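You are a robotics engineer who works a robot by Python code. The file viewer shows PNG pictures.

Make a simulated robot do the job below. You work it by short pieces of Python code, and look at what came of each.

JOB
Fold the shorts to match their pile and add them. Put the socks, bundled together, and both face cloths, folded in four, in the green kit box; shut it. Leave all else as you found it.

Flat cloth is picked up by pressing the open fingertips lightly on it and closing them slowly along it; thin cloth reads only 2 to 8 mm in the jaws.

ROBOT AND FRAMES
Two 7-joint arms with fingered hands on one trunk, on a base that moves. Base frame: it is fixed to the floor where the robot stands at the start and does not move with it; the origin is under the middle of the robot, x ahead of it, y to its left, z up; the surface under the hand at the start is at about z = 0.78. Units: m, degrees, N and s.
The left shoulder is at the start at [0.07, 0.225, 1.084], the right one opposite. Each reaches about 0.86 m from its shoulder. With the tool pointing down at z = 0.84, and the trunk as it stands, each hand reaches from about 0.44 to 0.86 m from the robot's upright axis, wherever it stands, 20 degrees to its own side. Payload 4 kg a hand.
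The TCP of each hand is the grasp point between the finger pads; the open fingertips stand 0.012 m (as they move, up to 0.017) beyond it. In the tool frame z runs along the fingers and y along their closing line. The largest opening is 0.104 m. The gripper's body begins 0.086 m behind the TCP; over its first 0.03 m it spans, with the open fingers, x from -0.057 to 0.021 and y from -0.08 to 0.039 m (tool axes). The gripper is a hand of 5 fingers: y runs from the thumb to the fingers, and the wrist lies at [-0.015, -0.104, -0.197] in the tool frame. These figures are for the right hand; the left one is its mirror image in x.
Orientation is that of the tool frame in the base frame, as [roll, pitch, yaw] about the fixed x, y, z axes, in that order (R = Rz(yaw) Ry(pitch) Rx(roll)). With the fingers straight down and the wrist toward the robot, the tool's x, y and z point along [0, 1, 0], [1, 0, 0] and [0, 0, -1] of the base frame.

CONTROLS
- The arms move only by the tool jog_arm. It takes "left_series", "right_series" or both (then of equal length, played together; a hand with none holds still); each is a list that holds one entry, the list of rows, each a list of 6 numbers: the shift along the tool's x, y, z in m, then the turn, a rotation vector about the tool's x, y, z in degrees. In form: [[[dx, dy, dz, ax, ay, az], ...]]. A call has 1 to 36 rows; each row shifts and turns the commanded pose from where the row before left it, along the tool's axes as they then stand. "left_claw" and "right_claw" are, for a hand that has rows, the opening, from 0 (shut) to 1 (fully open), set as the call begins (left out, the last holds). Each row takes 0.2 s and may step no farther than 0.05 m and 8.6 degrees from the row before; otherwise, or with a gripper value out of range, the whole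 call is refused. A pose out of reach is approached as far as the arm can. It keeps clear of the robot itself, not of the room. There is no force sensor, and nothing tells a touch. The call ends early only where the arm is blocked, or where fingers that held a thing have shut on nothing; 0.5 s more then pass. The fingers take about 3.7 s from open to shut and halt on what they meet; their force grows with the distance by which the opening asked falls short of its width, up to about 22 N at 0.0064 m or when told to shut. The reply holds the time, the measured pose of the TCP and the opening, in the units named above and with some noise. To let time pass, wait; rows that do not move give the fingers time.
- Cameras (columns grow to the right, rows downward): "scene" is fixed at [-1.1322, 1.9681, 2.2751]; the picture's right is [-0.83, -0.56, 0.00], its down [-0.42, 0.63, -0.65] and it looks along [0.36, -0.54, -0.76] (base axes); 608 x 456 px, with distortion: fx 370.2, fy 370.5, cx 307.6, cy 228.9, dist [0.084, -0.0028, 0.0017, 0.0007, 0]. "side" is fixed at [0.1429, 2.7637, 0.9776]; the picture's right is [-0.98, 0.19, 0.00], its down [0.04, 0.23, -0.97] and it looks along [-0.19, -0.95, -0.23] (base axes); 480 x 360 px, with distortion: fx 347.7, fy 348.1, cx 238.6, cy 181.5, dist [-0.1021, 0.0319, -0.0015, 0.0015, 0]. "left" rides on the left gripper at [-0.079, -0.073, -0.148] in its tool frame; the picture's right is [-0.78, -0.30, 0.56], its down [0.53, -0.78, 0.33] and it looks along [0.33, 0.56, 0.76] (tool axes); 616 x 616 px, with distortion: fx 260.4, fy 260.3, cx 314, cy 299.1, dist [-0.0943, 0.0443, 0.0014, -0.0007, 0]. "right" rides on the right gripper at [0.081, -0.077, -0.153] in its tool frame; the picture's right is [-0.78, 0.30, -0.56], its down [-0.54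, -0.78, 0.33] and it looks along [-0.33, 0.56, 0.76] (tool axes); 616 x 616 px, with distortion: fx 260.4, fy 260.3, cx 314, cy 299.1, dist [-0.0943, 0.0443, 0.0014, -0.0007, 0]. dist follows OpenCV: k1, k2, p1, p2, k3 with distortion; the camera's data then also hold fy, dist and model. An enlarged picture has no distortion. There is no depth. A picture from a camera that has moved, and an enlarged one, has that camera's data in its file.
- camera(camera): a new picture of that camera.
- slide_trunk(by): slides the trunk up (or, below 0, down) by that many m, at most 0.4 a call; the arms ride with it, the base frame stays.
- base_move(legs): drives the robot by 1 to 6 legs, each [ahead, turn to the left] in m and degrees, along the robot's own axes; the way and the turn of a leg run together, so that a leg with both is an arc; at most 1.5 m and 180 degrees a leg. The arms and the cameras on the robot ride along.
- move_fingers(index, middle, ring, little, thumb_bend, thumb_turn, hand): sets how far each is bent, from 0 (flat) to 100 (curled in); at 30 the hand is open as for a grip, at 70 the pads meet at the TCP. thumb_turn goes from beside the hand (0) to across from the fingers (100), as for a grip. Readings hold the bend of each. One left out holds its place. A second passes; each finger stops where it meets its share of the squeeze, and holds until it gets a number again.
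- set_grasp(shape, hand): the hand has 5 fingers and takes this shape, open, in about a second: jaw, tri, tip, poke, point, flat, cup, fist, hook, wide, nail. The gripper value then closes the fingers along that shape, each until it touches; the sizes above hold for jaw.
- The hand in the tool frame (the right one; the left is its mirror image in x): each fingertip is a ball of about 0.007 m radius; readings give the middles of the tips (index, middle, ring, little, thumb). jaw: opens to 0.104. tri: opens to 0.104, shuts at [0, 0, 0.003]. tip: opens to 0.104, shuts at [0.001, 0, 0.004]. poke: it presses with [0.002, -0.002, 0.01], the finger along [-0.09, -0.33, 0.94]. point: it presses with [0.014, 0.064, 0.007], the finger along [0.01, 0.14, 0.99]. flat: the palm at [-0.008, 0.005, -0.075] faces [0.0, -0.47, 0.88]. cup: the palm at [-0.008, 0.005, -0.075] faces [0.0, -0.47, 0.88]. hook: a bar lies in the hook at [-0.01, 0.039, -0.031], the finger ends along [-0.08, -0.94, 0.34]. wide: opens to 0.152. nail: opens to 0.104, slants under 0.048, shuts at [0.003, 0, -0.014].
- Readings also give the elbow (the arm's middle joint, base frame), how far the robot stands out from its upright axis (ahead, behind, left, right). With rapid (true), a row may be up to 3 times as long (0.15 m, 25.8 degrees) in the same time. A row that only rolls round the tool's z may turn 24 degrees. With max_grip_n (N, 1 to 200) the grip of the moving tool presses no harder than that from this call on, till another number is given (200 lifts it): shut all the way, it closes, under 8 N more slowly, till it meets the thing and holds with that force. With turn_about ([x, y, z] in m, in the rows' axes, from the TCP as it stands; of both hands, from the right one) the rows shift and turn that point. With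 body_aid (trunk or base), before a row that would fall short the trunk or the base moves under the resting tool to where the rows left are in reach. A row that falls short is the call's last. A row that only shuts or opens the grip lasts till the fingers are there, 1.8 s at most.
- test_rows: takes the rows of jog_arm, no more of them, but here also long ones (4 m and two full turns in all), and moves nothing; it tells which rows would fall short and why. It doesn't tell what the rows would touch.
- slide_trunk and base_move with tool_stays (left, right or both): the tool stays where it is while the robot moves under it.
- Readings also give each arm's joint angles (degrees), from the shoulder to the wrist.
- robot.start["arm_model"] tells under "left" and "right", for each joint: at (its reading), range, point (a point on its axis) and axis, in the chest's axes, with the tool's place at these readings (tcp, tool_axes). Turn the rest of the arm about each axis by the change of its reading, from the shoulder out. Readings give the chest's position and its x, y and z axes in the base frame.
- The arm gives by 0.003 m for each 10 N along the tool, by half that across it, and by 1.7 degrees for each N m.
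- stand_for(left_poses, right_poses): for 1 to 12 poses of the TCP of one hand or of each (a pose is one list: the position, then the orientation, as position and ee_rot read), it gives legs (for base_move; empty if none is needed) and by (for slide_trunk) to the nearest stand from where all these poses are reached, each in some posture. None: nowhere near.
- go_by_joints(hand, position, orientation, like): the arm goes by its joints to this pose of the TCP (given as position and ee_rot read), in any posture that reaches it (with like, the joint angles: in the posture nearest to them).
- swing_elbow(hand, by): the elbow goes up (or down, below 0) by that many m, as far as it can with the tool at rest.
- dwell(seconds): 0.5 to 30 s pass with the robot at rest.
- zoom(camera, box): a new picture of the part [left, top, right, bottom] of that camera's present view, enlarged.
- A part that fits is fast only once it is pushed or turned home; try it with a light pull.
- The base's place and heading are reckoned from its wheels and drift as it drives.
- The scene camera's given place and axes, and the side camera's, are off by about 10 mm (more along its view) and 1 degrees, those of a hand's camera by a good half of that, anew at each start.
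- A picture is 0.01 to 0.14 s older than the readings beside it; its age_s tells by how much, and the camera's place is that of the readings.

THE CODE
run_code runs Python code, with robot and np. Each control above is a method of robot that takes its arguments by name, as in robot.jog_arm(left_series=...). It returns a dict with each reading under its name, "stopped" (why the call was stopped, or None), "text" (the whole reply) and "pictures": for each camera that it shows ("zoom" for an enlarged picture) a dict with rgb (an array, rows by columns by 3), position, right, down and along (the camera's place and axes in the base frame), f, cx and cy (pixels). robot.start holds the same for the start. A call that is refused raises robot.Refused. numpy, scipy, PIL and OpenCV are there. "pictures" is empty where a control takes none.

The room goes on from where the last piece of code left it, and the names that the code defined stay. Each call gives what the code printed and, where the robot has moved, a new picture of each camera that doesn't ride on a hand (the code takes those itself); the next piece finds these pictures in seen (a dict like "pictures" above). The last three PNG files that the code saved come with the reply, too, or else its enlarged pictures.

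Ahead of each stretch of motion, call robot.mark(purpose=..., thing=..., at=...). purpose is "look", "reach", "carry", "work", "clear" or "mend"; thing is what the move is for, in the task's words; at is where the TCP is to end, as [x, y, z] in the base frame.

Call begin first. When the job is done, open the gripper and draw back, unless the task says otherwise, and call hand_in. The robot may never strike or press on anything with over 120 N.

Request:
begin()

```text
The code runs in /workdir/runs/start0.
clock: 0.0
left_position: [0.5639, 0.2166, 1.0029]
left_ee_rot: [-179.9, 0.0, 90.0]
left_width: 0.1038
left_shape: jaw
left_bend: [30.0, 30.0, 30.0, 30.0, 30.0, 97.0]
left_fingertips: [[-0.0066, 0.0572, 0.0033], [0.0111, 0.0593, 0.004], [0.0278, 0.0604, -0.0003], [0.0428, 0.0569, -0.0182], [0.0005, -0.0598, 0.0017]]
left_joint angles: [77.2, 46.1, -51.5, 108.5, 59.0, -98.2, 48.7]
left_elbow: [0.307, 0.452, 1.043]
right_position: [0.5698, -0.2188, 0.9957]
right_ee_rot: [-179.9, 0.0, 90.0]
right_width: 0.1038
right_shape: jaw
right_bend: [30.0, 30.0, 30.0, 30.0, 30.0, 97.0]
right_fingertips: [[0.0058, 0.0584, 0.0027], [-0.0107, 0.0589, 0.0039], [-0.0279, 0.0585, 0.0004], [-0.0436, 0.0565, -0.0192], [-0.0004, -0.0591, 0.002]]
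right_joint angles: [80.2, 48.0, -57.1, 107.6, -119.3, 94.1, -130.3]
right_elbow: [0.302, -0.459, 1.055]
trunk travel left (down, up): [-0.579, 0.361]
robot x, y, heading: [0.0009, 0.0018, -0.0]
stands out: [0.65, 0.27, 0.53, 0.54]
chest position: [0.0002, 0.0, 1.084]
chest axes: [[1.0, 0.0, -0.0002], [0.0, 1.0, 0.0], [0.0002, 0.0, 1.0]]
at 0 s; pictures: scene, side
```

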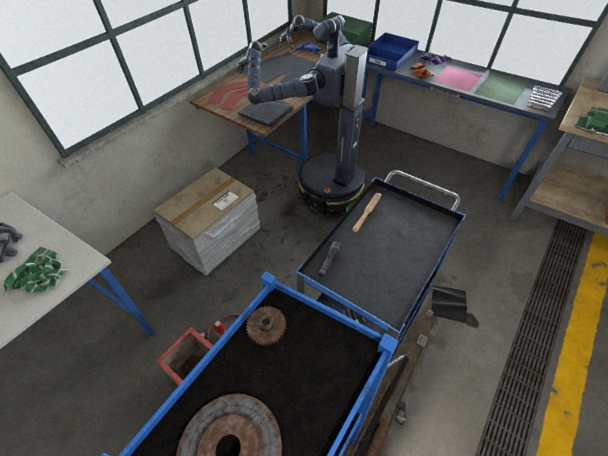

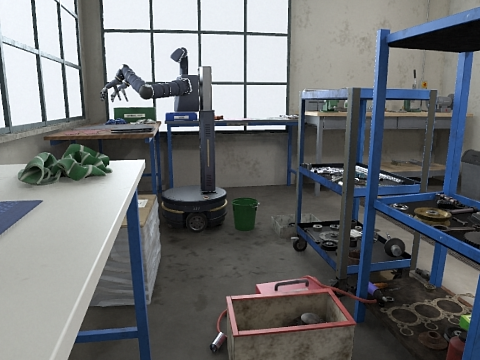

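```python
from PIL import Image
import cv2
def save(p,name,scale=1):
    im=Image.fromarray(np.asarray(p['rgb']).astype('uint8'))
    if scale!=1: im=im.resize((int(im.width*scale),int(im.height*scale)),Image.LANCZOS)
    im.save(name)
z1=robot.zoom(camera='scene',box=[180,10,360,145]); save(z1['pictures']['zoom'],'z1.png')
z2=robot.zoom(camera='scene',box=[320,0,580,150]); save(z2['pictures']['zoom'],'z2.png')
print(z1['text'])
print({k:v for k,v in z1['pictures']['zoom'].items() if k!='rgb'})
print(robot.start.keys())
print(robot.start['arm_model'])
```

```text
3.41 times; it has an f, cx and cy of its own
{'position': array([-1.1322,  1.9681,  2.2751]), 'right': array([-0.8313, -0.5558,  0.    ]), 'down': array([-0.4226,  0.632 , -0.6496]), 'along': array([ 0.361 , -0.54  , -0.7603]), 'f': 1263.4, 'cx': 430.1, 'cy': 732.5, 'age_s': 0.073}
dict_keys(['stopped', 'text', 'clock', 'left_position', 'left_ee_rot', 'left_width', 'left_shape', 'left_bend', 'left_fingertips', 'left_joint angles', 'left_elbow', 'right_position', 'right_ee_rot', 'right_width', 'right_shape', 'right_bend', 'right_fingertips', 'right_joint angles', 'right_elbow', 'trunk travel left (down, up)', 'robot x, y, heading', 'stands out', 'chest position', 'chest axes', 'pictures', 'arm_model'])
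{'left': {'at': [77.23, 46.06, -51.46, 108.53, 58.96, -98.23, 48.74], 'range': [[-66.0, 170.0], [-23.0, 147.0], [-147.0, 147.0], [2.0, 144.0], [-164.0, 164.0], [-115.0, 115.0], [-172.0, 172.0]], 'point': [[0.0698, 0.155, 0.0001], [0.0698, 0.225, 0.0001], [0.1368, 0.2963, -0.0151], [0.3069, 0.4518, -0.0408], [0.3673, 0.3882, 0.0097], [0.4593, 0.2315, 0.1165], [0.4923, 0.2315, 0.0726]], 'axis': [[0.0, -1.0, 0.0], [0.2208, 0.0, 0.9753], [-0.6767, -0.7201, 0.1532], [0.2649, -0.4323, -0.8619], [-0.4362, 0.7434, -0.507], [-0.6002, -0.6601, -0.4517], [-0.6012, -0.0002, 0.7991]], 'slides': [False, False, False, False, False, False, False], 'tcp': [0.5636, 0.2165, -0.0808], 'tool_axes': [[-0.0008, 1.0, -0.0003], [1.0, 0.0008, -0.0008], [-0.0008, -0.0003, -1.0]]}, 'right': {'at': [80.22, 47.96, -57.06, 107.63, -119.34, 94.07, -130.34], 'range': [[-66.0, 170.0], [-23.0, 147.0], [-147.0, 147.0], [2.0, 144.0], [-164.0, 164.0], [-115.0, 115.0], [-172.0, 172.0]], 'point': [[0.0698, -0.155, 0.0001], [0.0698, -0.225, 0.0001], [0.1351, -0.2985, -0.0112], [0.3017, -0.4588, -0.0288], [0.3655, -0.3941, 0.0157], [0.4653, -0.2338, 0.1094], [0.4984, -0.2338, 0.0654]], 'axis': [[0.0, -1.0, 0.0], [-0.1697, 0.0, -0.9855], [0.66, -0.7427, -0.1136], [-0.2556, -0.3642, 0.8956], [0.4734, 0.7606, 0.4444], [-0.6096, 0.647, -0.458], [0.6006, 0.0, -0.7995]], 'slides': [False, False, False, False, False, False, False], 'tcp': [0.5695, -0.2188, -0.088], 'tool_axes': [[-0.0003, 1.0, -0.0002], [1.0, 0.0003, -0.0015], [-0.0015, -0.0002, -1.0]]}}
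at 0 s; pictures: z1.png, z2.png
```

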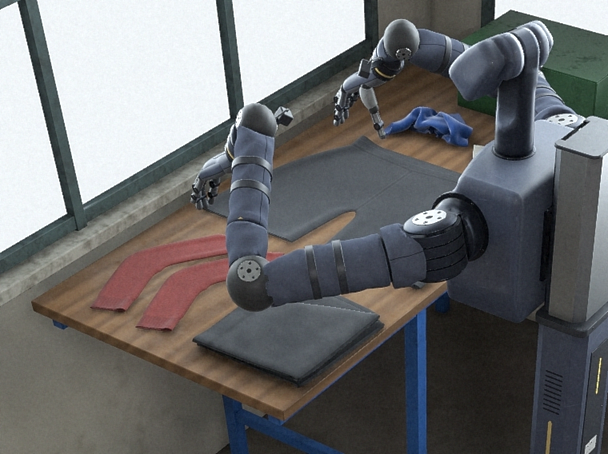

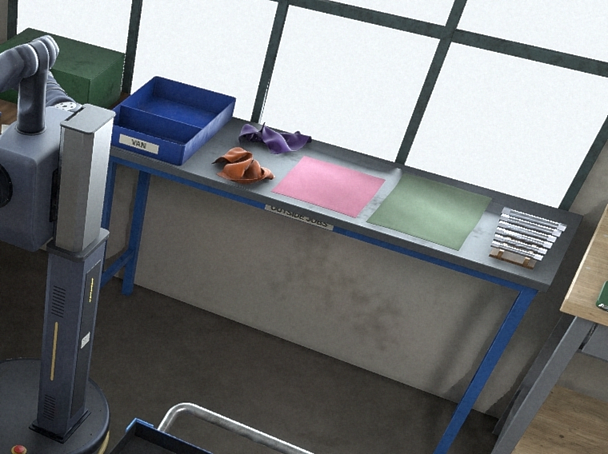

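```python
L=robot.camera(camera='left')['pictures']['left']; R=robot.camera(camera='right')['pictures']['right']
save(L,'L.png',1.5); save(R,'R.png',1.5)
print({k:v for k,v in L.items() if k!='rgb'})
print({k:v for k,v in R.items() if k!='rgb'})
L0,R0=L,R
```

```text
{'position': array([0.4913, 0.1376, 1.1508]), 'right': array([-0.2944, -0.7761, -0.5576]), 'down': array([-0.7784,  0.5333, -0.3314]), 'along': array([ 0.5545,  0.3365, -0.7611]), 'f': 260.4, 'cx': 314.0, 'cy': 299.1, 'fy': 260.3, 'dist': array([-0.0943,  0.0443,  0.0014, -0.0007,  0.    ]), 'model': 'radial', 'age_s': 0.072}
{'position': array([ 0.4947, -0.1375,  1.1484]), 'right': array([ 0.2982, -0.7763,  0.5554]), 'down': array([-0.7761, -0.5358, -0.3323]), 'along': array([ 0.5556, -0.332 , -0.7623]), 'f': 260.4, 'cx': 314.0, 'cy': 299.1, 'fy': 260.3, 'dist': array([-0.0943,  0.0443,  0.0014, -0.0007,  0.    ]), 'model': 'radial', 'age_s': 0.086}
at 0 s; pictures: L.png, R.png
```

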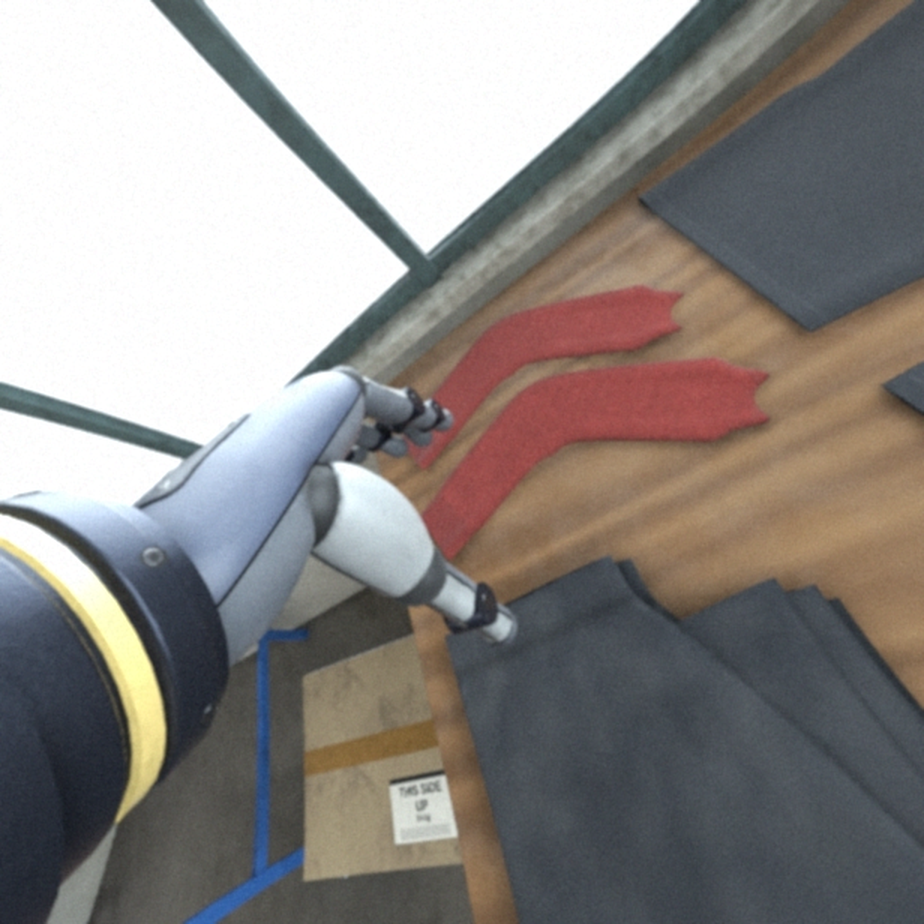

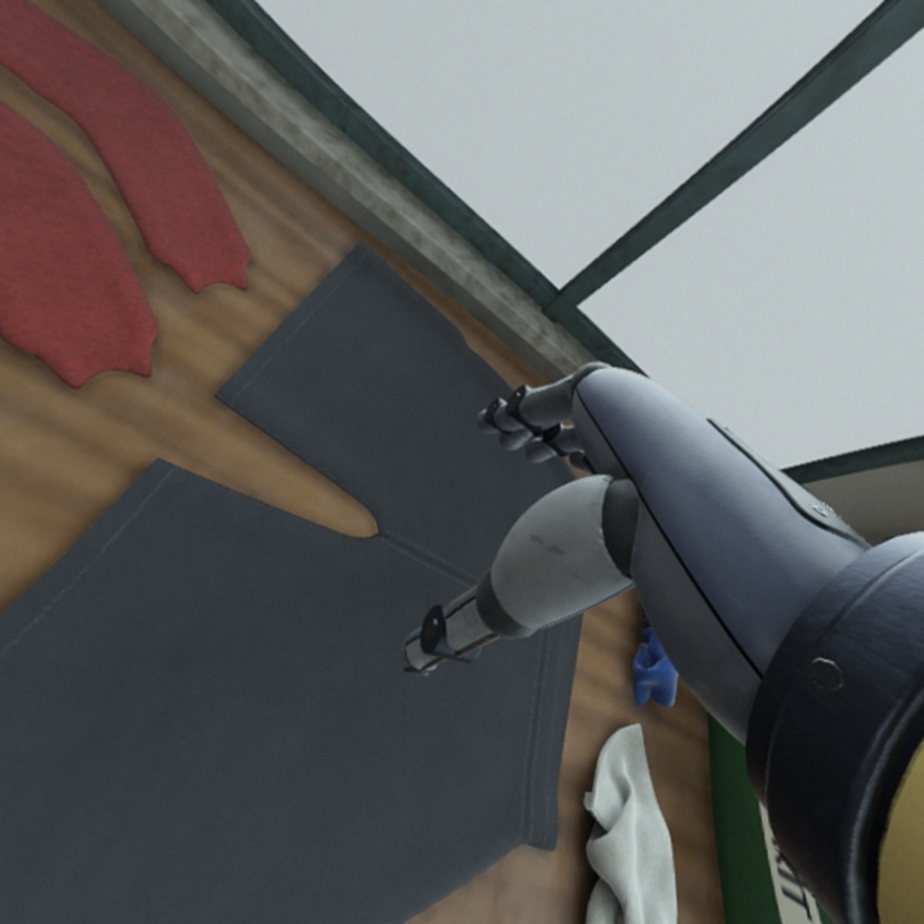

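```python
from scipy.spatial.transform import Rotation as Rot
def proj(p,P):
    P=np.asarray(P,float); d=P-np.asarray(p['position'])
    x=d@p['right']; y=d@p['down']; z=d@p['along']
    z=np.where(z<1e-3,np.nan,z)
    a=x/z;b=y/z
    k=p.get('dist',None)
    if k is not None:
        r2=a*a+b*b
        rad=1+k[0]*r2+k[1]*r2*r2+k[4]*r2**3
        a2=a*rad+2*k[2]*a*b+k[3]*(r2+2*a*a); b2=b*rad+k[2]*(r2+2*b*b)+2*k[3]*a*b
        a=np.where(r2<4.5,a2,np.nan);b=b2
    return np.stack([p['f']*a+p['cx'],p.get('fy',p['f'])*b+p['cy']],-1)
def ray(p,u,v):
    k=p.get('dist',None)
    K=np.array([[p['f'],0,p['cx']],[0,p.get('fy',p['f']),p['cy']],[0,0,1.]])
    if k is None: k=np.zeros(5)
    a,b=cv2.undistortPointsIter(np.array([[[u,v]]],float),K,np.asarray(k,float),None,None,(3,100,1e-9))[0,0]
    d=a*np.asarray(p['right'])+b*np.asarray(p['down'])+np.asarray(p['along'])
    return d/np.linalg.norm(d)
def hit(p,u,v,z=0.78):
    d=ray(p,u,v); o=np.asarray(p['position']); return o+d*(z-o[2])/d[2]
def tri(obs):
    A=np.zeros((3,3));b=np.zeros(3)
    for p,u,v in obs:
        d=ray(p,u,v);M=np.eye(3)-np.outer(d,d);A+=M;b+=M@np.asarray(p['position'])
    X=np.linalg.solve(A,b)
    return X,[float(np.linalg.norm(proj(p,X)-[u,v])) for p,u,v in obs]
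def ortho(p,x0,x1,y0,y1,z=0.78,res=0.001,grid=0.05,name=None,gain=1.0):
    # up = +x, left = +y
    xs=np.arange(x1,x0,-res); ys=np.arange(y1,y0,-res)
    X,Y=np.meshgrid(xs,ys,indexing='ij')
    uv=proj(p,np.stack([X,Y,np.full_like(X,z)],-1))
    uv=np.nan_to_num(uv,nan=-10).astype('float32')
    im=cv2.remap(np.asarray(p['rgb']).astype('uint8'),uv[...,0],uv[...,1],cv2.INTER_CUBIC)
    if gain!=1: im=(255*(im/255.)**(1/gain)).astype('uint8')
    im=np.ascontiguousarray(im)
    if grid:
        ov=im.copy()
        for gx in np.arange(np.ceil(x0/grid)*grid,x1,grid):
            r=int(round((x1-gx)/res)); cv2.line(ov,(0,r),(im.shape[1],r),(255,255,0),1)
        for gy in np.arange(np.ceil(y0/grid)*grid,y1,grid):
            c=int(round((y1-gy)/res)); cv2.line(ov,(c,0),(c,im.shape[0]),(255,255,0),1)
        im=cv2.addWeighted(im,0.75,ov,0.25,0)
        for gx in np.arange(np.ceil(x0/grid)*grid,x1,grid):
            r=int(round((x1-gx)/res)); cv2.putText(im,'%.2f'%gx,(2,r-2),0,0.4,(0,255,255),1)
        for gy in np.arange(np.ceil(y0/grid)*grid,y1,grid):
            c=int(round((y1-gy)/res)); cv2.putText(im,'%.2f'%gy,(c-16,12),0,0.35,(0,255,255),1)
    if name: Image.fromarray(im).save(name)
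    return im
ortho(L0,0.2,1.05,-0.6,0.7,res=0.0011,name='oL.png',gain=1.3)
ortho(R0,0.2,1.05,-0.9,0.4,res=0.0011,name='oR.png',gain=1.4)
Z1=z1['pictures']['zoom']
ortho(Z1,0.2,1.05,-0.9,0.7,res=0.0014,name='oS.png',gain=1.2)
```

```text
at 0 s; pictures: oL.png, oR.png, oS.png
```

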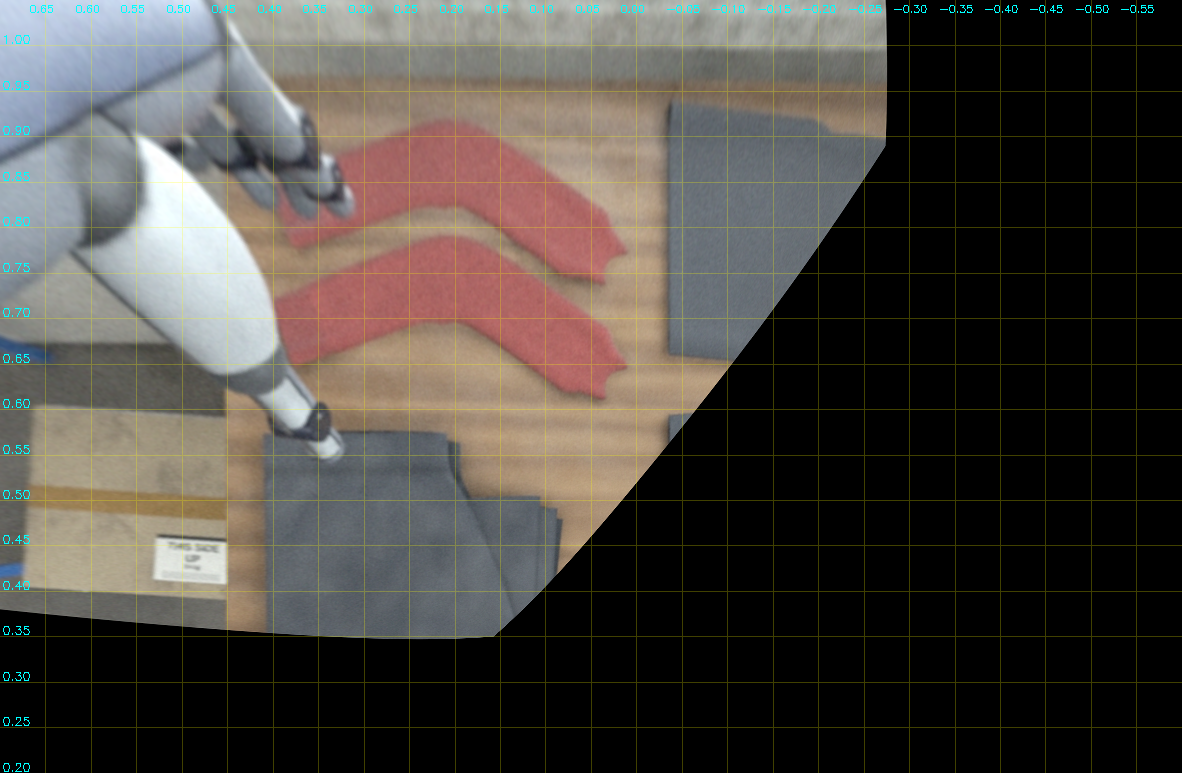

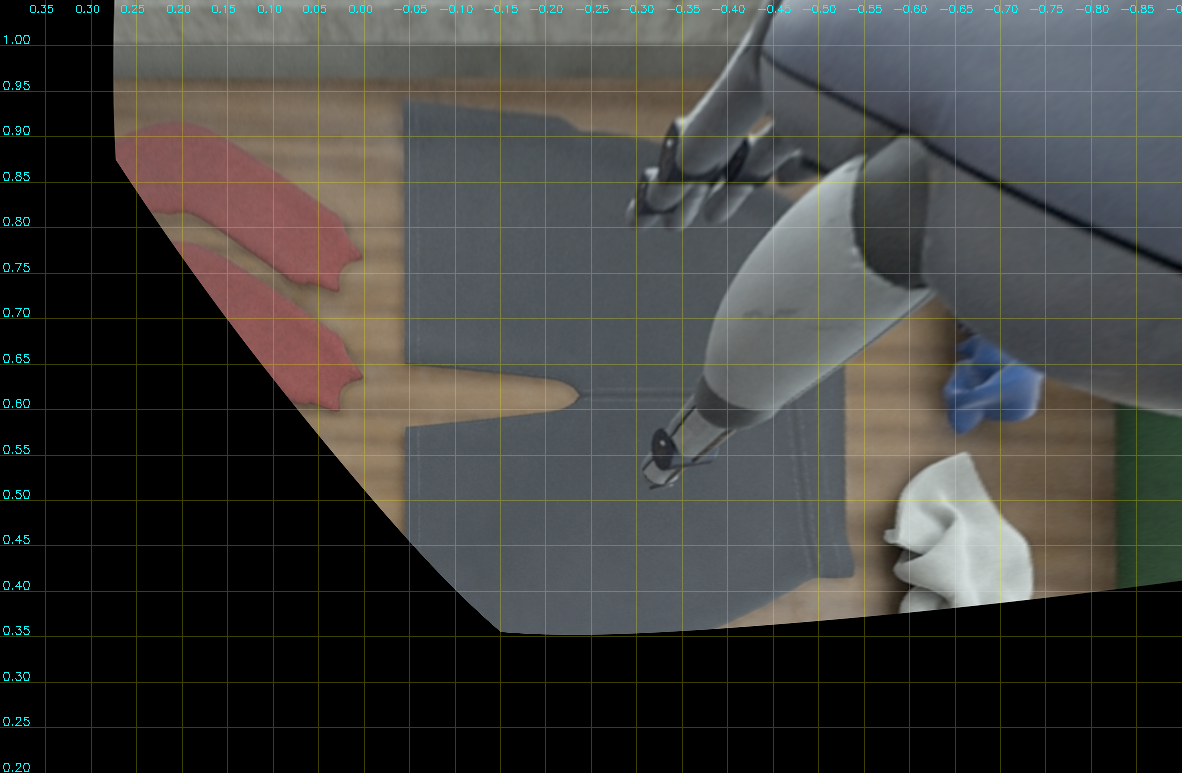

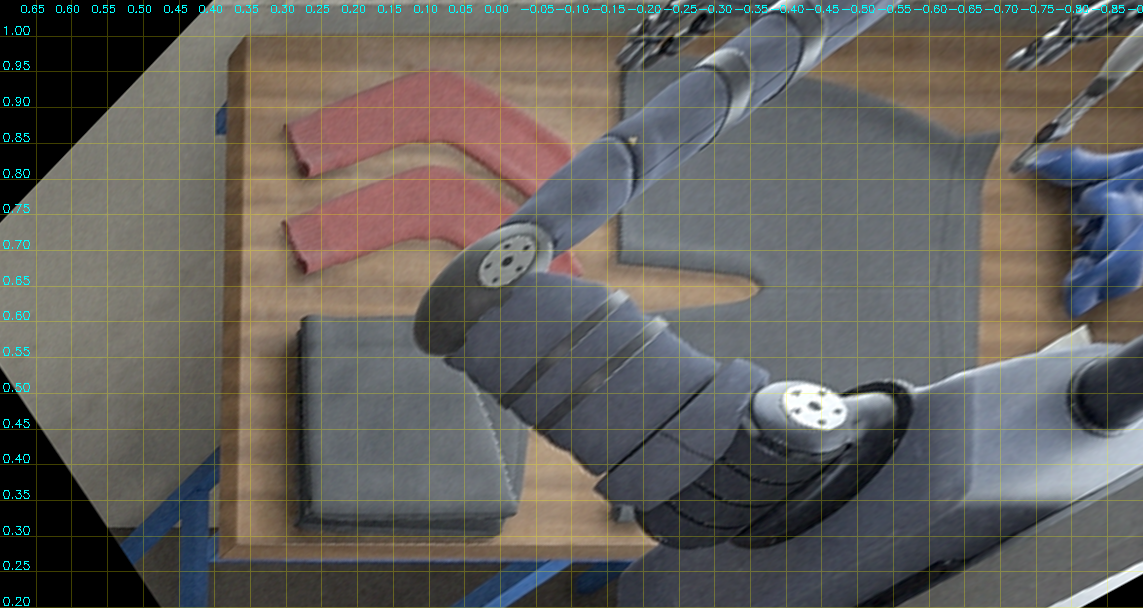

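```python
def s(u,v,k=1.5): return ((u+.5)/k-.5,(v+.5)/k-.5)
for a,b in [((639,198),(360,243)),((812,330),(217,397)),((884,386),(158,459)),((683,294),(248,289)),((681,327),(196,293)),((767,374),(151,376)),((769,418),(76,388))]:
    print(tri([(L0,*s(*a)),(R0,*s(*b))]))
zz=robot.zoom(camera='scene',box=[225,85,305,145]); save(zz['pictures']['zoom'],'z1.png',1.5); ZP=zz['pictures']['zoom']
zz=robot.zoom(camera='left',box=[280,330,616,616]); save(zz['pictures']['zoom'],'z2.png',1.5); ZPL=zz['pictures']['zoom']
zz=robot.zoom(camera='side',box=[40,90,200,160]); save(zz['pictures']['zoom'],'z3.png',2); ZS=zz['pictures']['zoom']
```

```text
(array([ 0.94771837, -0.04207134,  0.7701404 ]), [0.11365350452015979, 0.1145643050622444])
(array([ 0.66261385, -0.04357352,  0.76475676]), [3.8691436997782294, 3.5554673373895636])
(array([ 0.58971321, -0.0423841 ,  0.76489842]), [6.323051147630093, 5.33542154172422])
(array([0.78085629, 0.00634   , 0.76658349]), [0.5294237344274091, 0.5270878477790895])
(array([0.73975256, 0.03297245, 0.77202186]), [2.2288287281388466, 2.3300773169890694])
(array([0.64769032, 0.00694484, 0.76568543]), [3.9735161427670413, 4.027104470116826])
(array([0.60809498, 0.03257167, 0.77197395]), [5.5242458163313755, 6.091843834924433])
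at 0 s; pictures: z1.png, z2.png, z3.png
```

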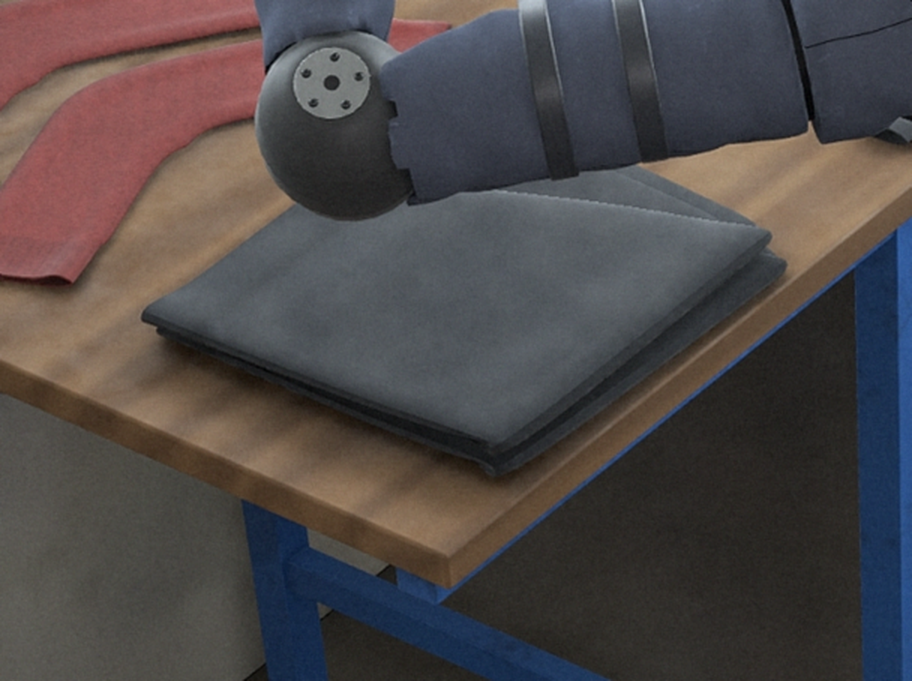

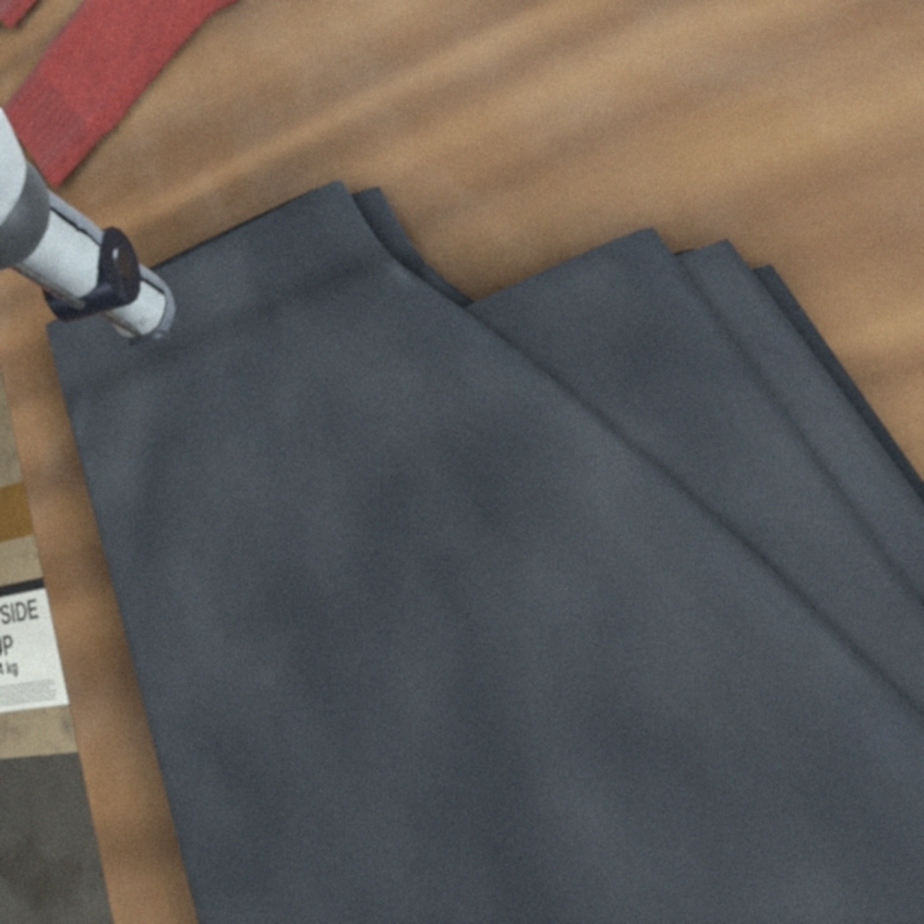

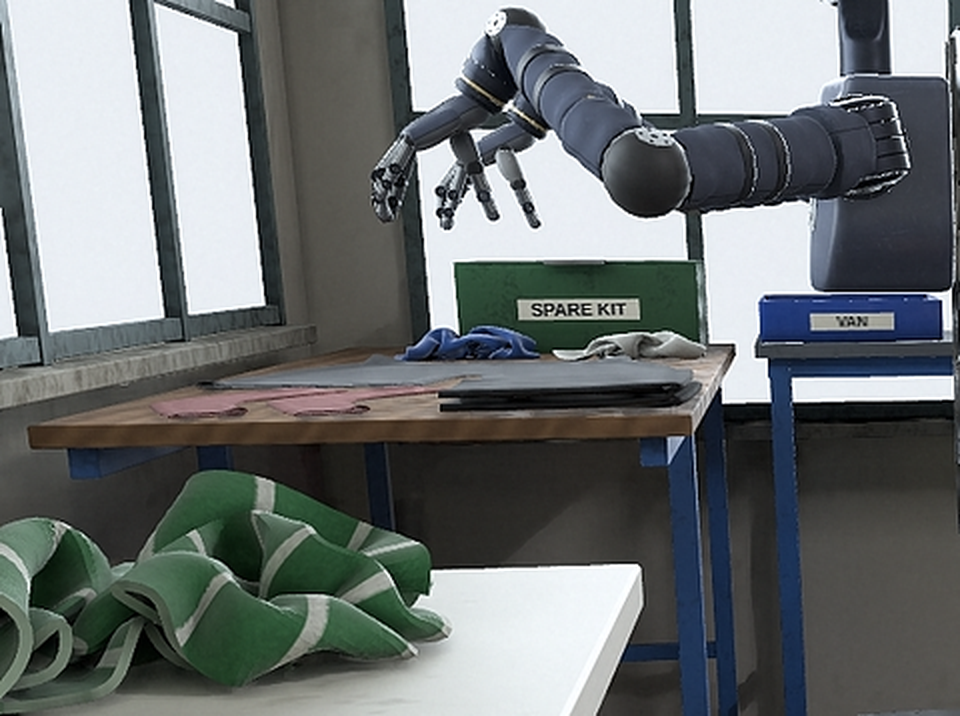

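```python
zz=robot.zoom(camera='scene',box=[185,55,285,130]); ZA=zz['pictures']['zoom']; save(ZA,'z1.png',2)
zz=robot.zoom(camera='scene',box=[255,5,385,102]); ZB=zz['pictures']['zoom']; save(ZB,'z2.png',2)
zz=robot.zoom(camera='side',box=[130,100,370,280]); ZS2=zz['pictures']['zoom']; save(ZS2,'z3.png',2.5)
print(ZA['rgb'].shape,ZB['rgb'].shape,ZS2['rgb'].shape,ZS['rgb'].shape,ZP['rgb'].shape)
```

```text
(454, 608, 3) (454, 608, 3) (358, 480, 3) (358, 480, 3) (454, 608, 3)
at 0 s; pictures: z1.png, z2.png, z3.png
```

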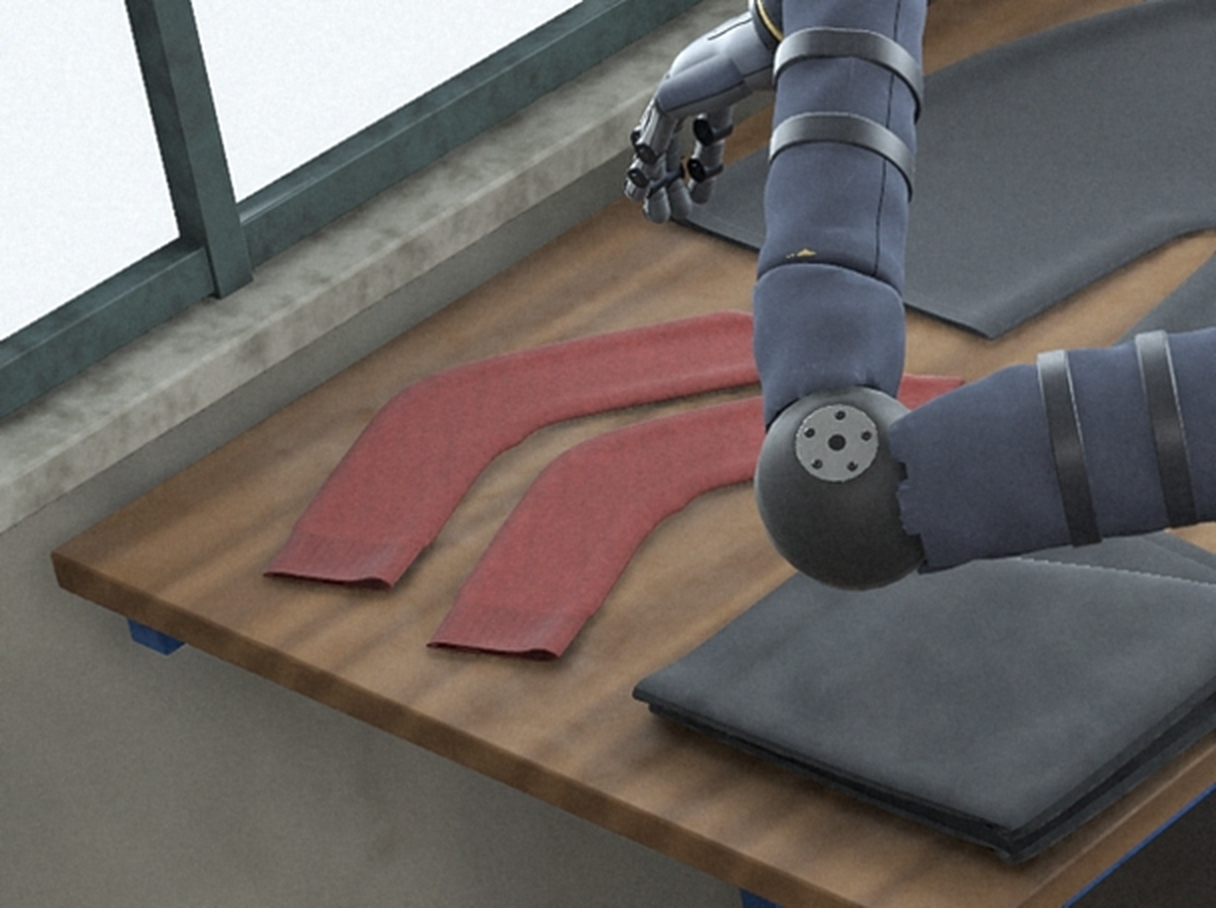

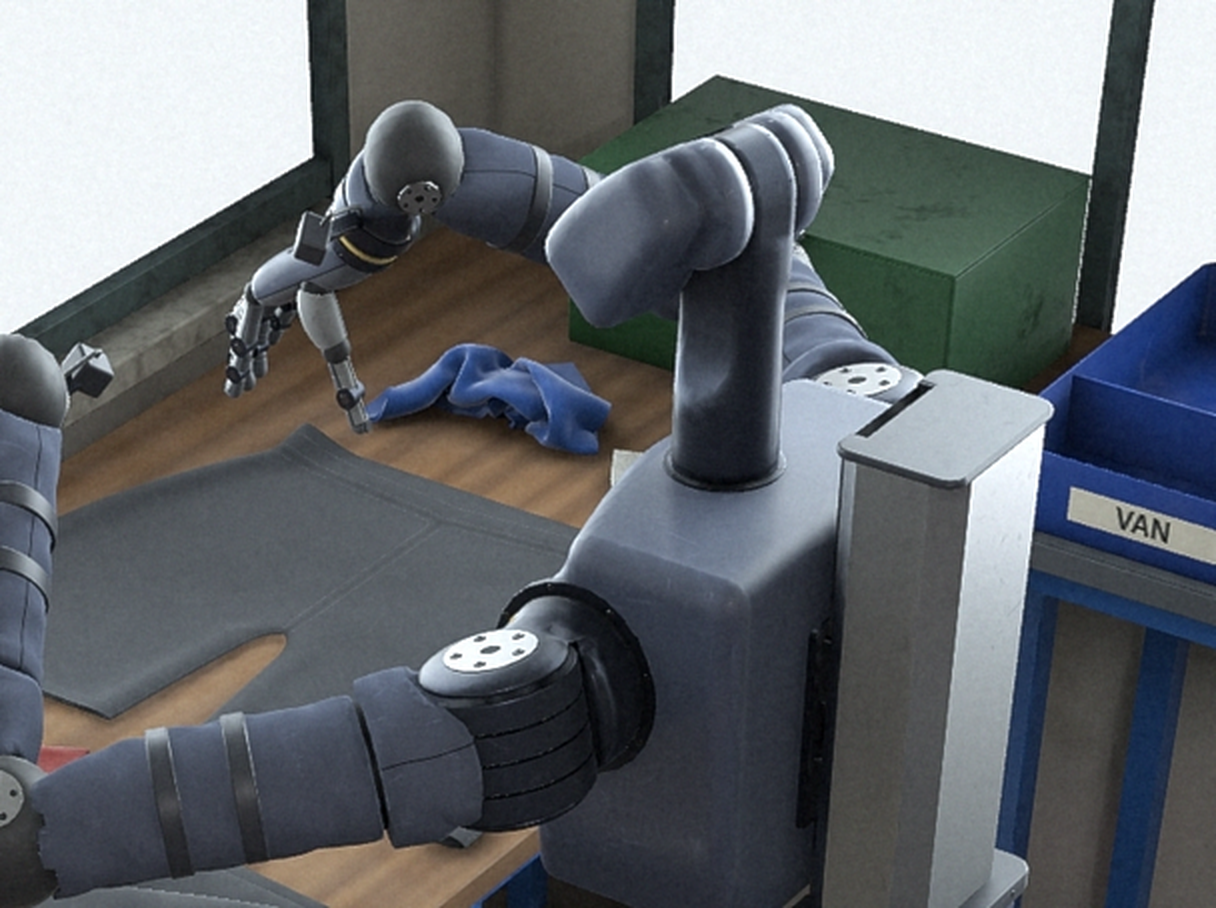

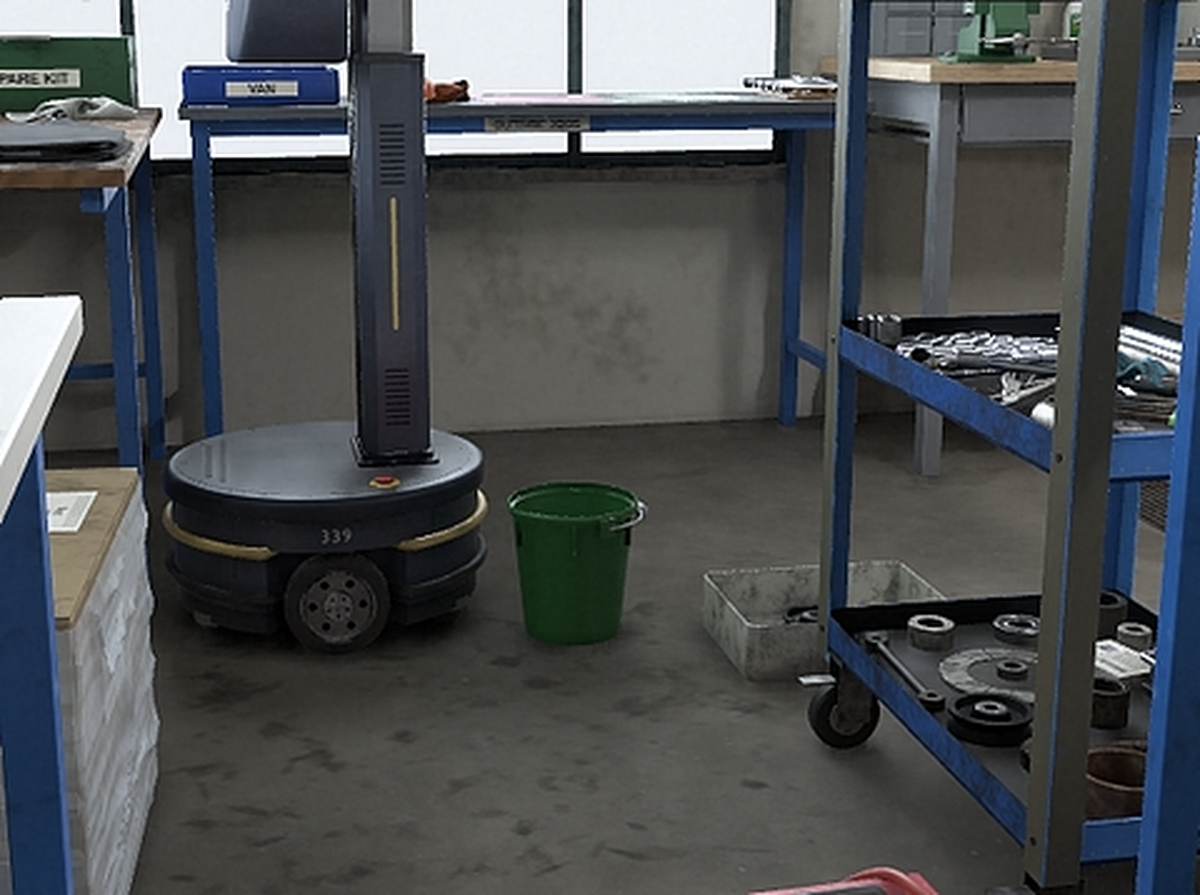

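```python
from scipy.optimize import least_squares
def RM(rpy): return Rot.from_euler('xyz',rpy,degrees=True).as_matrix()
CAL={c:np.zeros(6) for c in ['scene','side','left','right']}
def cor(p,cam,c=None):
    c=CAL[cam] if c is None else c
    M=np.stack([p['right'],p['down'],p['along']],1).astype(float)
    U,_,Vt=np.linalg.svd(M); M=U@Vt
    q=dict(p); q['position']=np.asarray(p['position'])+M@c[:3]
    M2=M@Rot.from_rotvec(c[3:]).as_matrix()
    q['right'],q['down'],q['along']=M2[:,0],M2[:,1],M2[:,2]
    return q
st=robot.start
def tipw(r,h,i): return np.asarray(r[h+'_position'])+RM(r[h+'_ee_rot'])@np.asarray(r[h+'_fingertips'][i])
OBS=[]  # name, cam, pic, u, v, sigma
def ob(name,cam,pic,u,v,k=1,sig=1.0): OBS.append((name,cam,pic,*s(u,v,k),sig))
FIX={'Lth':tipw(st,'left',4),'Rth':tipw(st,'right',4),'Lin':tipw(st,'left',0),'Rin':tipw(st,'right',0)}
ONT={}  # name -> height over table
for n,a,b in [('hemFO',(639,198),(360,243)),('hemFI',(812,330),(217,397)),('hemNI',(884,386),(158,459)),('t1',(683,294),(248,289)),('t2',(681,327),(196,293)),('t3',(767,374),(151,376)),('t4',(769,418),(76,388))]:
    ob(n,'left',L0,*a,1.5); ob(n,'right',R0,*b,1.5); ONT[n]=0.004
ob('crotch','right',R0,379,532,1.5); ONT['crotch']=0.004
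ob('cuffFn','left',L0,426,469,1.5); ONT['cuffFn']=0.005
ob('cuffNn','left',L0,452,560,1.5); ONT['cuffNn']=0.005
ob('pileFL','left',ZPL,47,323,1.5,2); ob('pileFL','scene',ZA,634,691,2,2); ob('pileFL','side',ZS,440,392,2,2)
ob('Lth','left',L0,503,627,1.5,2); ob('Lin','left',L0,442,420,1.5,2); ob('Rth','right',R0,420,655,1.5,2); ob('Rin','right',R0,488,421,1.5,2)
for n,u,v in [('cuffFn',390,586),('cuffNn',559,657),('t3',965,381),('hemFI',991,338),('tFL',52,551)]: ob(n,'scene',ZA,u,v,2,1.5)
for n,u,v in [('Rth',361,424),('Rin',233,388),('crotch',286,634),('boxTFR',955,277),('boxTBR',1090,176)]: ob(n,'scene',ZB,u,v,2,1.5)
ob('tNL','scene',ZP,447,558,1.5,2); ONT['tNL']=0;ONT['tFL']=0
for n,u,v in [('Lth',492,213),('Rth',533,221),('Rin',446,223),('tNL',693,415),('tFL',29,426),('boxTFR',697,261),('boxTBR',705,260)]: ob(n,'side',ZS,u,v,2,1.5)
ZT=[0.78]; ZTsig=[0.01]
def bundle(verbose=True):
    names=sorted({o[0] for o in OBS}-set(FIX))
    X0=[]
    for n in names:
        os_=[o for o in OBS if o[0]==n]
        if n in ONT: X0.append(hit(cor(os_[0][2],os_[0][1]),os_[0][3],os_[0][4],ZT[0]))
        else: X0.append(tri([(cor(o[2],o[1]),o[3],o[4]) for o in os_])[0])
    cams=list(CAL)
    x0=np.concatenate([CAL[c] for c in cams]+[np.ravel(X0),[ZT[0]]])
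    def f(x):
        C={c:x[6*i:6*i+6] for i,c in enumerate(cams)}; P=dict(zip(names,x[24:-1].reshape(-1,3))); P.update(FIX)
        r=[]
        for n,c,p,u,v,sg in OBS: r+=list((proj(cor(p,c,C[c]),P[n])-[u,v])/sg)
        for c in cams:
            k=1 if c in('scene','side') else 0.6
            r+=list(C[c][:3]/(k*np.array([.008,.008,.016])))+list(C[c][3:]/(k*np.radians(0.8)))
        for n in ONT:
            if n in P: r.append((P[n][2]-x[-1]-ONT[n])/0.002)
        r.append((x[-1]-ZT[0])/ZTsig[0])
        return np.nan_to_num(np.array(r),nan=100)
    so=least_squares(f,x0,loss='soft_l1',x_scale=0.01)
    for i,c in enumerate(cams): CAL[c]=so.x[6*i:6*i+6]
    P=dict(zip(names,so.x[24:-1].reshape(-1,3)))
    if verbose:
        for c in cams: print(c,np.round(CAL[c][:3],4),np.round(np.degrees(CAL[c][3:]),2))
        print('table',so.x[-1])
        for n in names: print(n,np.round(P[n],4))
        r=f(so.x)
        print([(o[0],o[1],np.round(r[2*i:2*i+2]*o[5],1).tolist()) for i,o in enumerate(OBS) if np.abs(r[2*i:2*i+2]).max()>1.2])
    return P
PTS=bundle()
```

```text
scene [-0.0021  0.0011  0.0024] [-0.9  -0.67 -0.54]
side [ 0.0008  0.0017 -0.0014] [ 0.59 -0.45  0.01]
left [ 0.0032  0.0034 -0.0205] [-0.09  0.53 -0.13]
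right [0.0028 0.0016 0.0038] [-0.3  -0.13  0.03]
table 0.7776285636113384
boxTBR [ 0.3225 -1.0769  0.933 ]
boxTFR [ 0.3225 -0.8323  0.9321]
crotch [ 0.6138 -0.241   0.7815]
cuffFn [0.7651 0.3672 0.7828]
cuffNn [0.6325 0.3673 0.7833]
hemFI [ 0.6495 -0.0533  0.7813]
hemFO [ 0.9291 -0.0519  0.7822]
hemNI [ 0.5786 -0.0521  0.7815]
pileFL [0.5534 0.3886 0.8028]
t1 [ 0.7655 -0.005   0.781 ]
t2 [0.7279 0.0215 0.7819]
t3 [ 0.6355 -0.0045  0.78  ]
t4 [0.5982 0.0213 0.7821]
tFL [0.9632 0.448  0.778 ]
tNL [0.2715 0.4488 0.7775]
[('t1', 'left', [-0.2, -1.3])]
at 0 s; pictures: none, as the robot has not moved
```

```python
a=ortho(cor(Z1,'scene'),0.2,1.05,-0.8,0.5,z=0.782,res=0.0011,gain=1.2,name='oS.png')
a=ortho(cor(ZP,'scene'),0.25,0.62,0.05,0.47,z=0.803,res=0.0007,gain=1.3)
b=ortho(cor(L0,'left'),0.25,0.62,0.05,0.47,z=0.803,res=0.0007,gain=1.5)
Image.fromarray(np.hstack([a,b])).save('oP.png')
S0=robot.start['pictures']['scene']; D0=robot.start['pictures']['side']
ortho(cor(S0,'scene'),-1.6,1.1,-1.6,1.3,z=0.78,res=0.003,grid=0.2,gain=1.3,name='oF.png')
for n,(u,v) in {'bucketbase':(575,632),'tray1':(752,680),'tray2':(703,625),'wheel':(337,650),'cartwheel':(843,745),'benchlegL':(215,470),'benchlegR':(788,425),'tablelegfar':(157,458)}.items():
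    print(n,np.round(hit(cor(ZS2,'side'),*s(u,v,2.5),0),3))
print('bucket rim',hit(cor(ZS2,'side'),*s(508,503,2.5),0.23),hit(cor(ZS2,'side'),*s(642,503,2.5),0.23))
```

```text
bucketbase [-0.382  0.221  0.   ]
tray1 [-0.602  0.47   0.   ]
tray2 [-0.594  0.229 -0.   ]
wheel [0.002 0.229 0.   ]
cartwheel [-0.654  0.717  0.   ]
benchlegL [ 0.194 -0.91   0.   ]
benchlegR [-1.176 -1.071  0.   ]
tablelegfar [ 0.323 -1.04   0.   ]
bucket rim [-0.2695728   0.24394203  0.23      ] [-0.47539671  0.28366763  0.23      ]
at 0 s; pictures: oS.png, oP.png, oF.png
```

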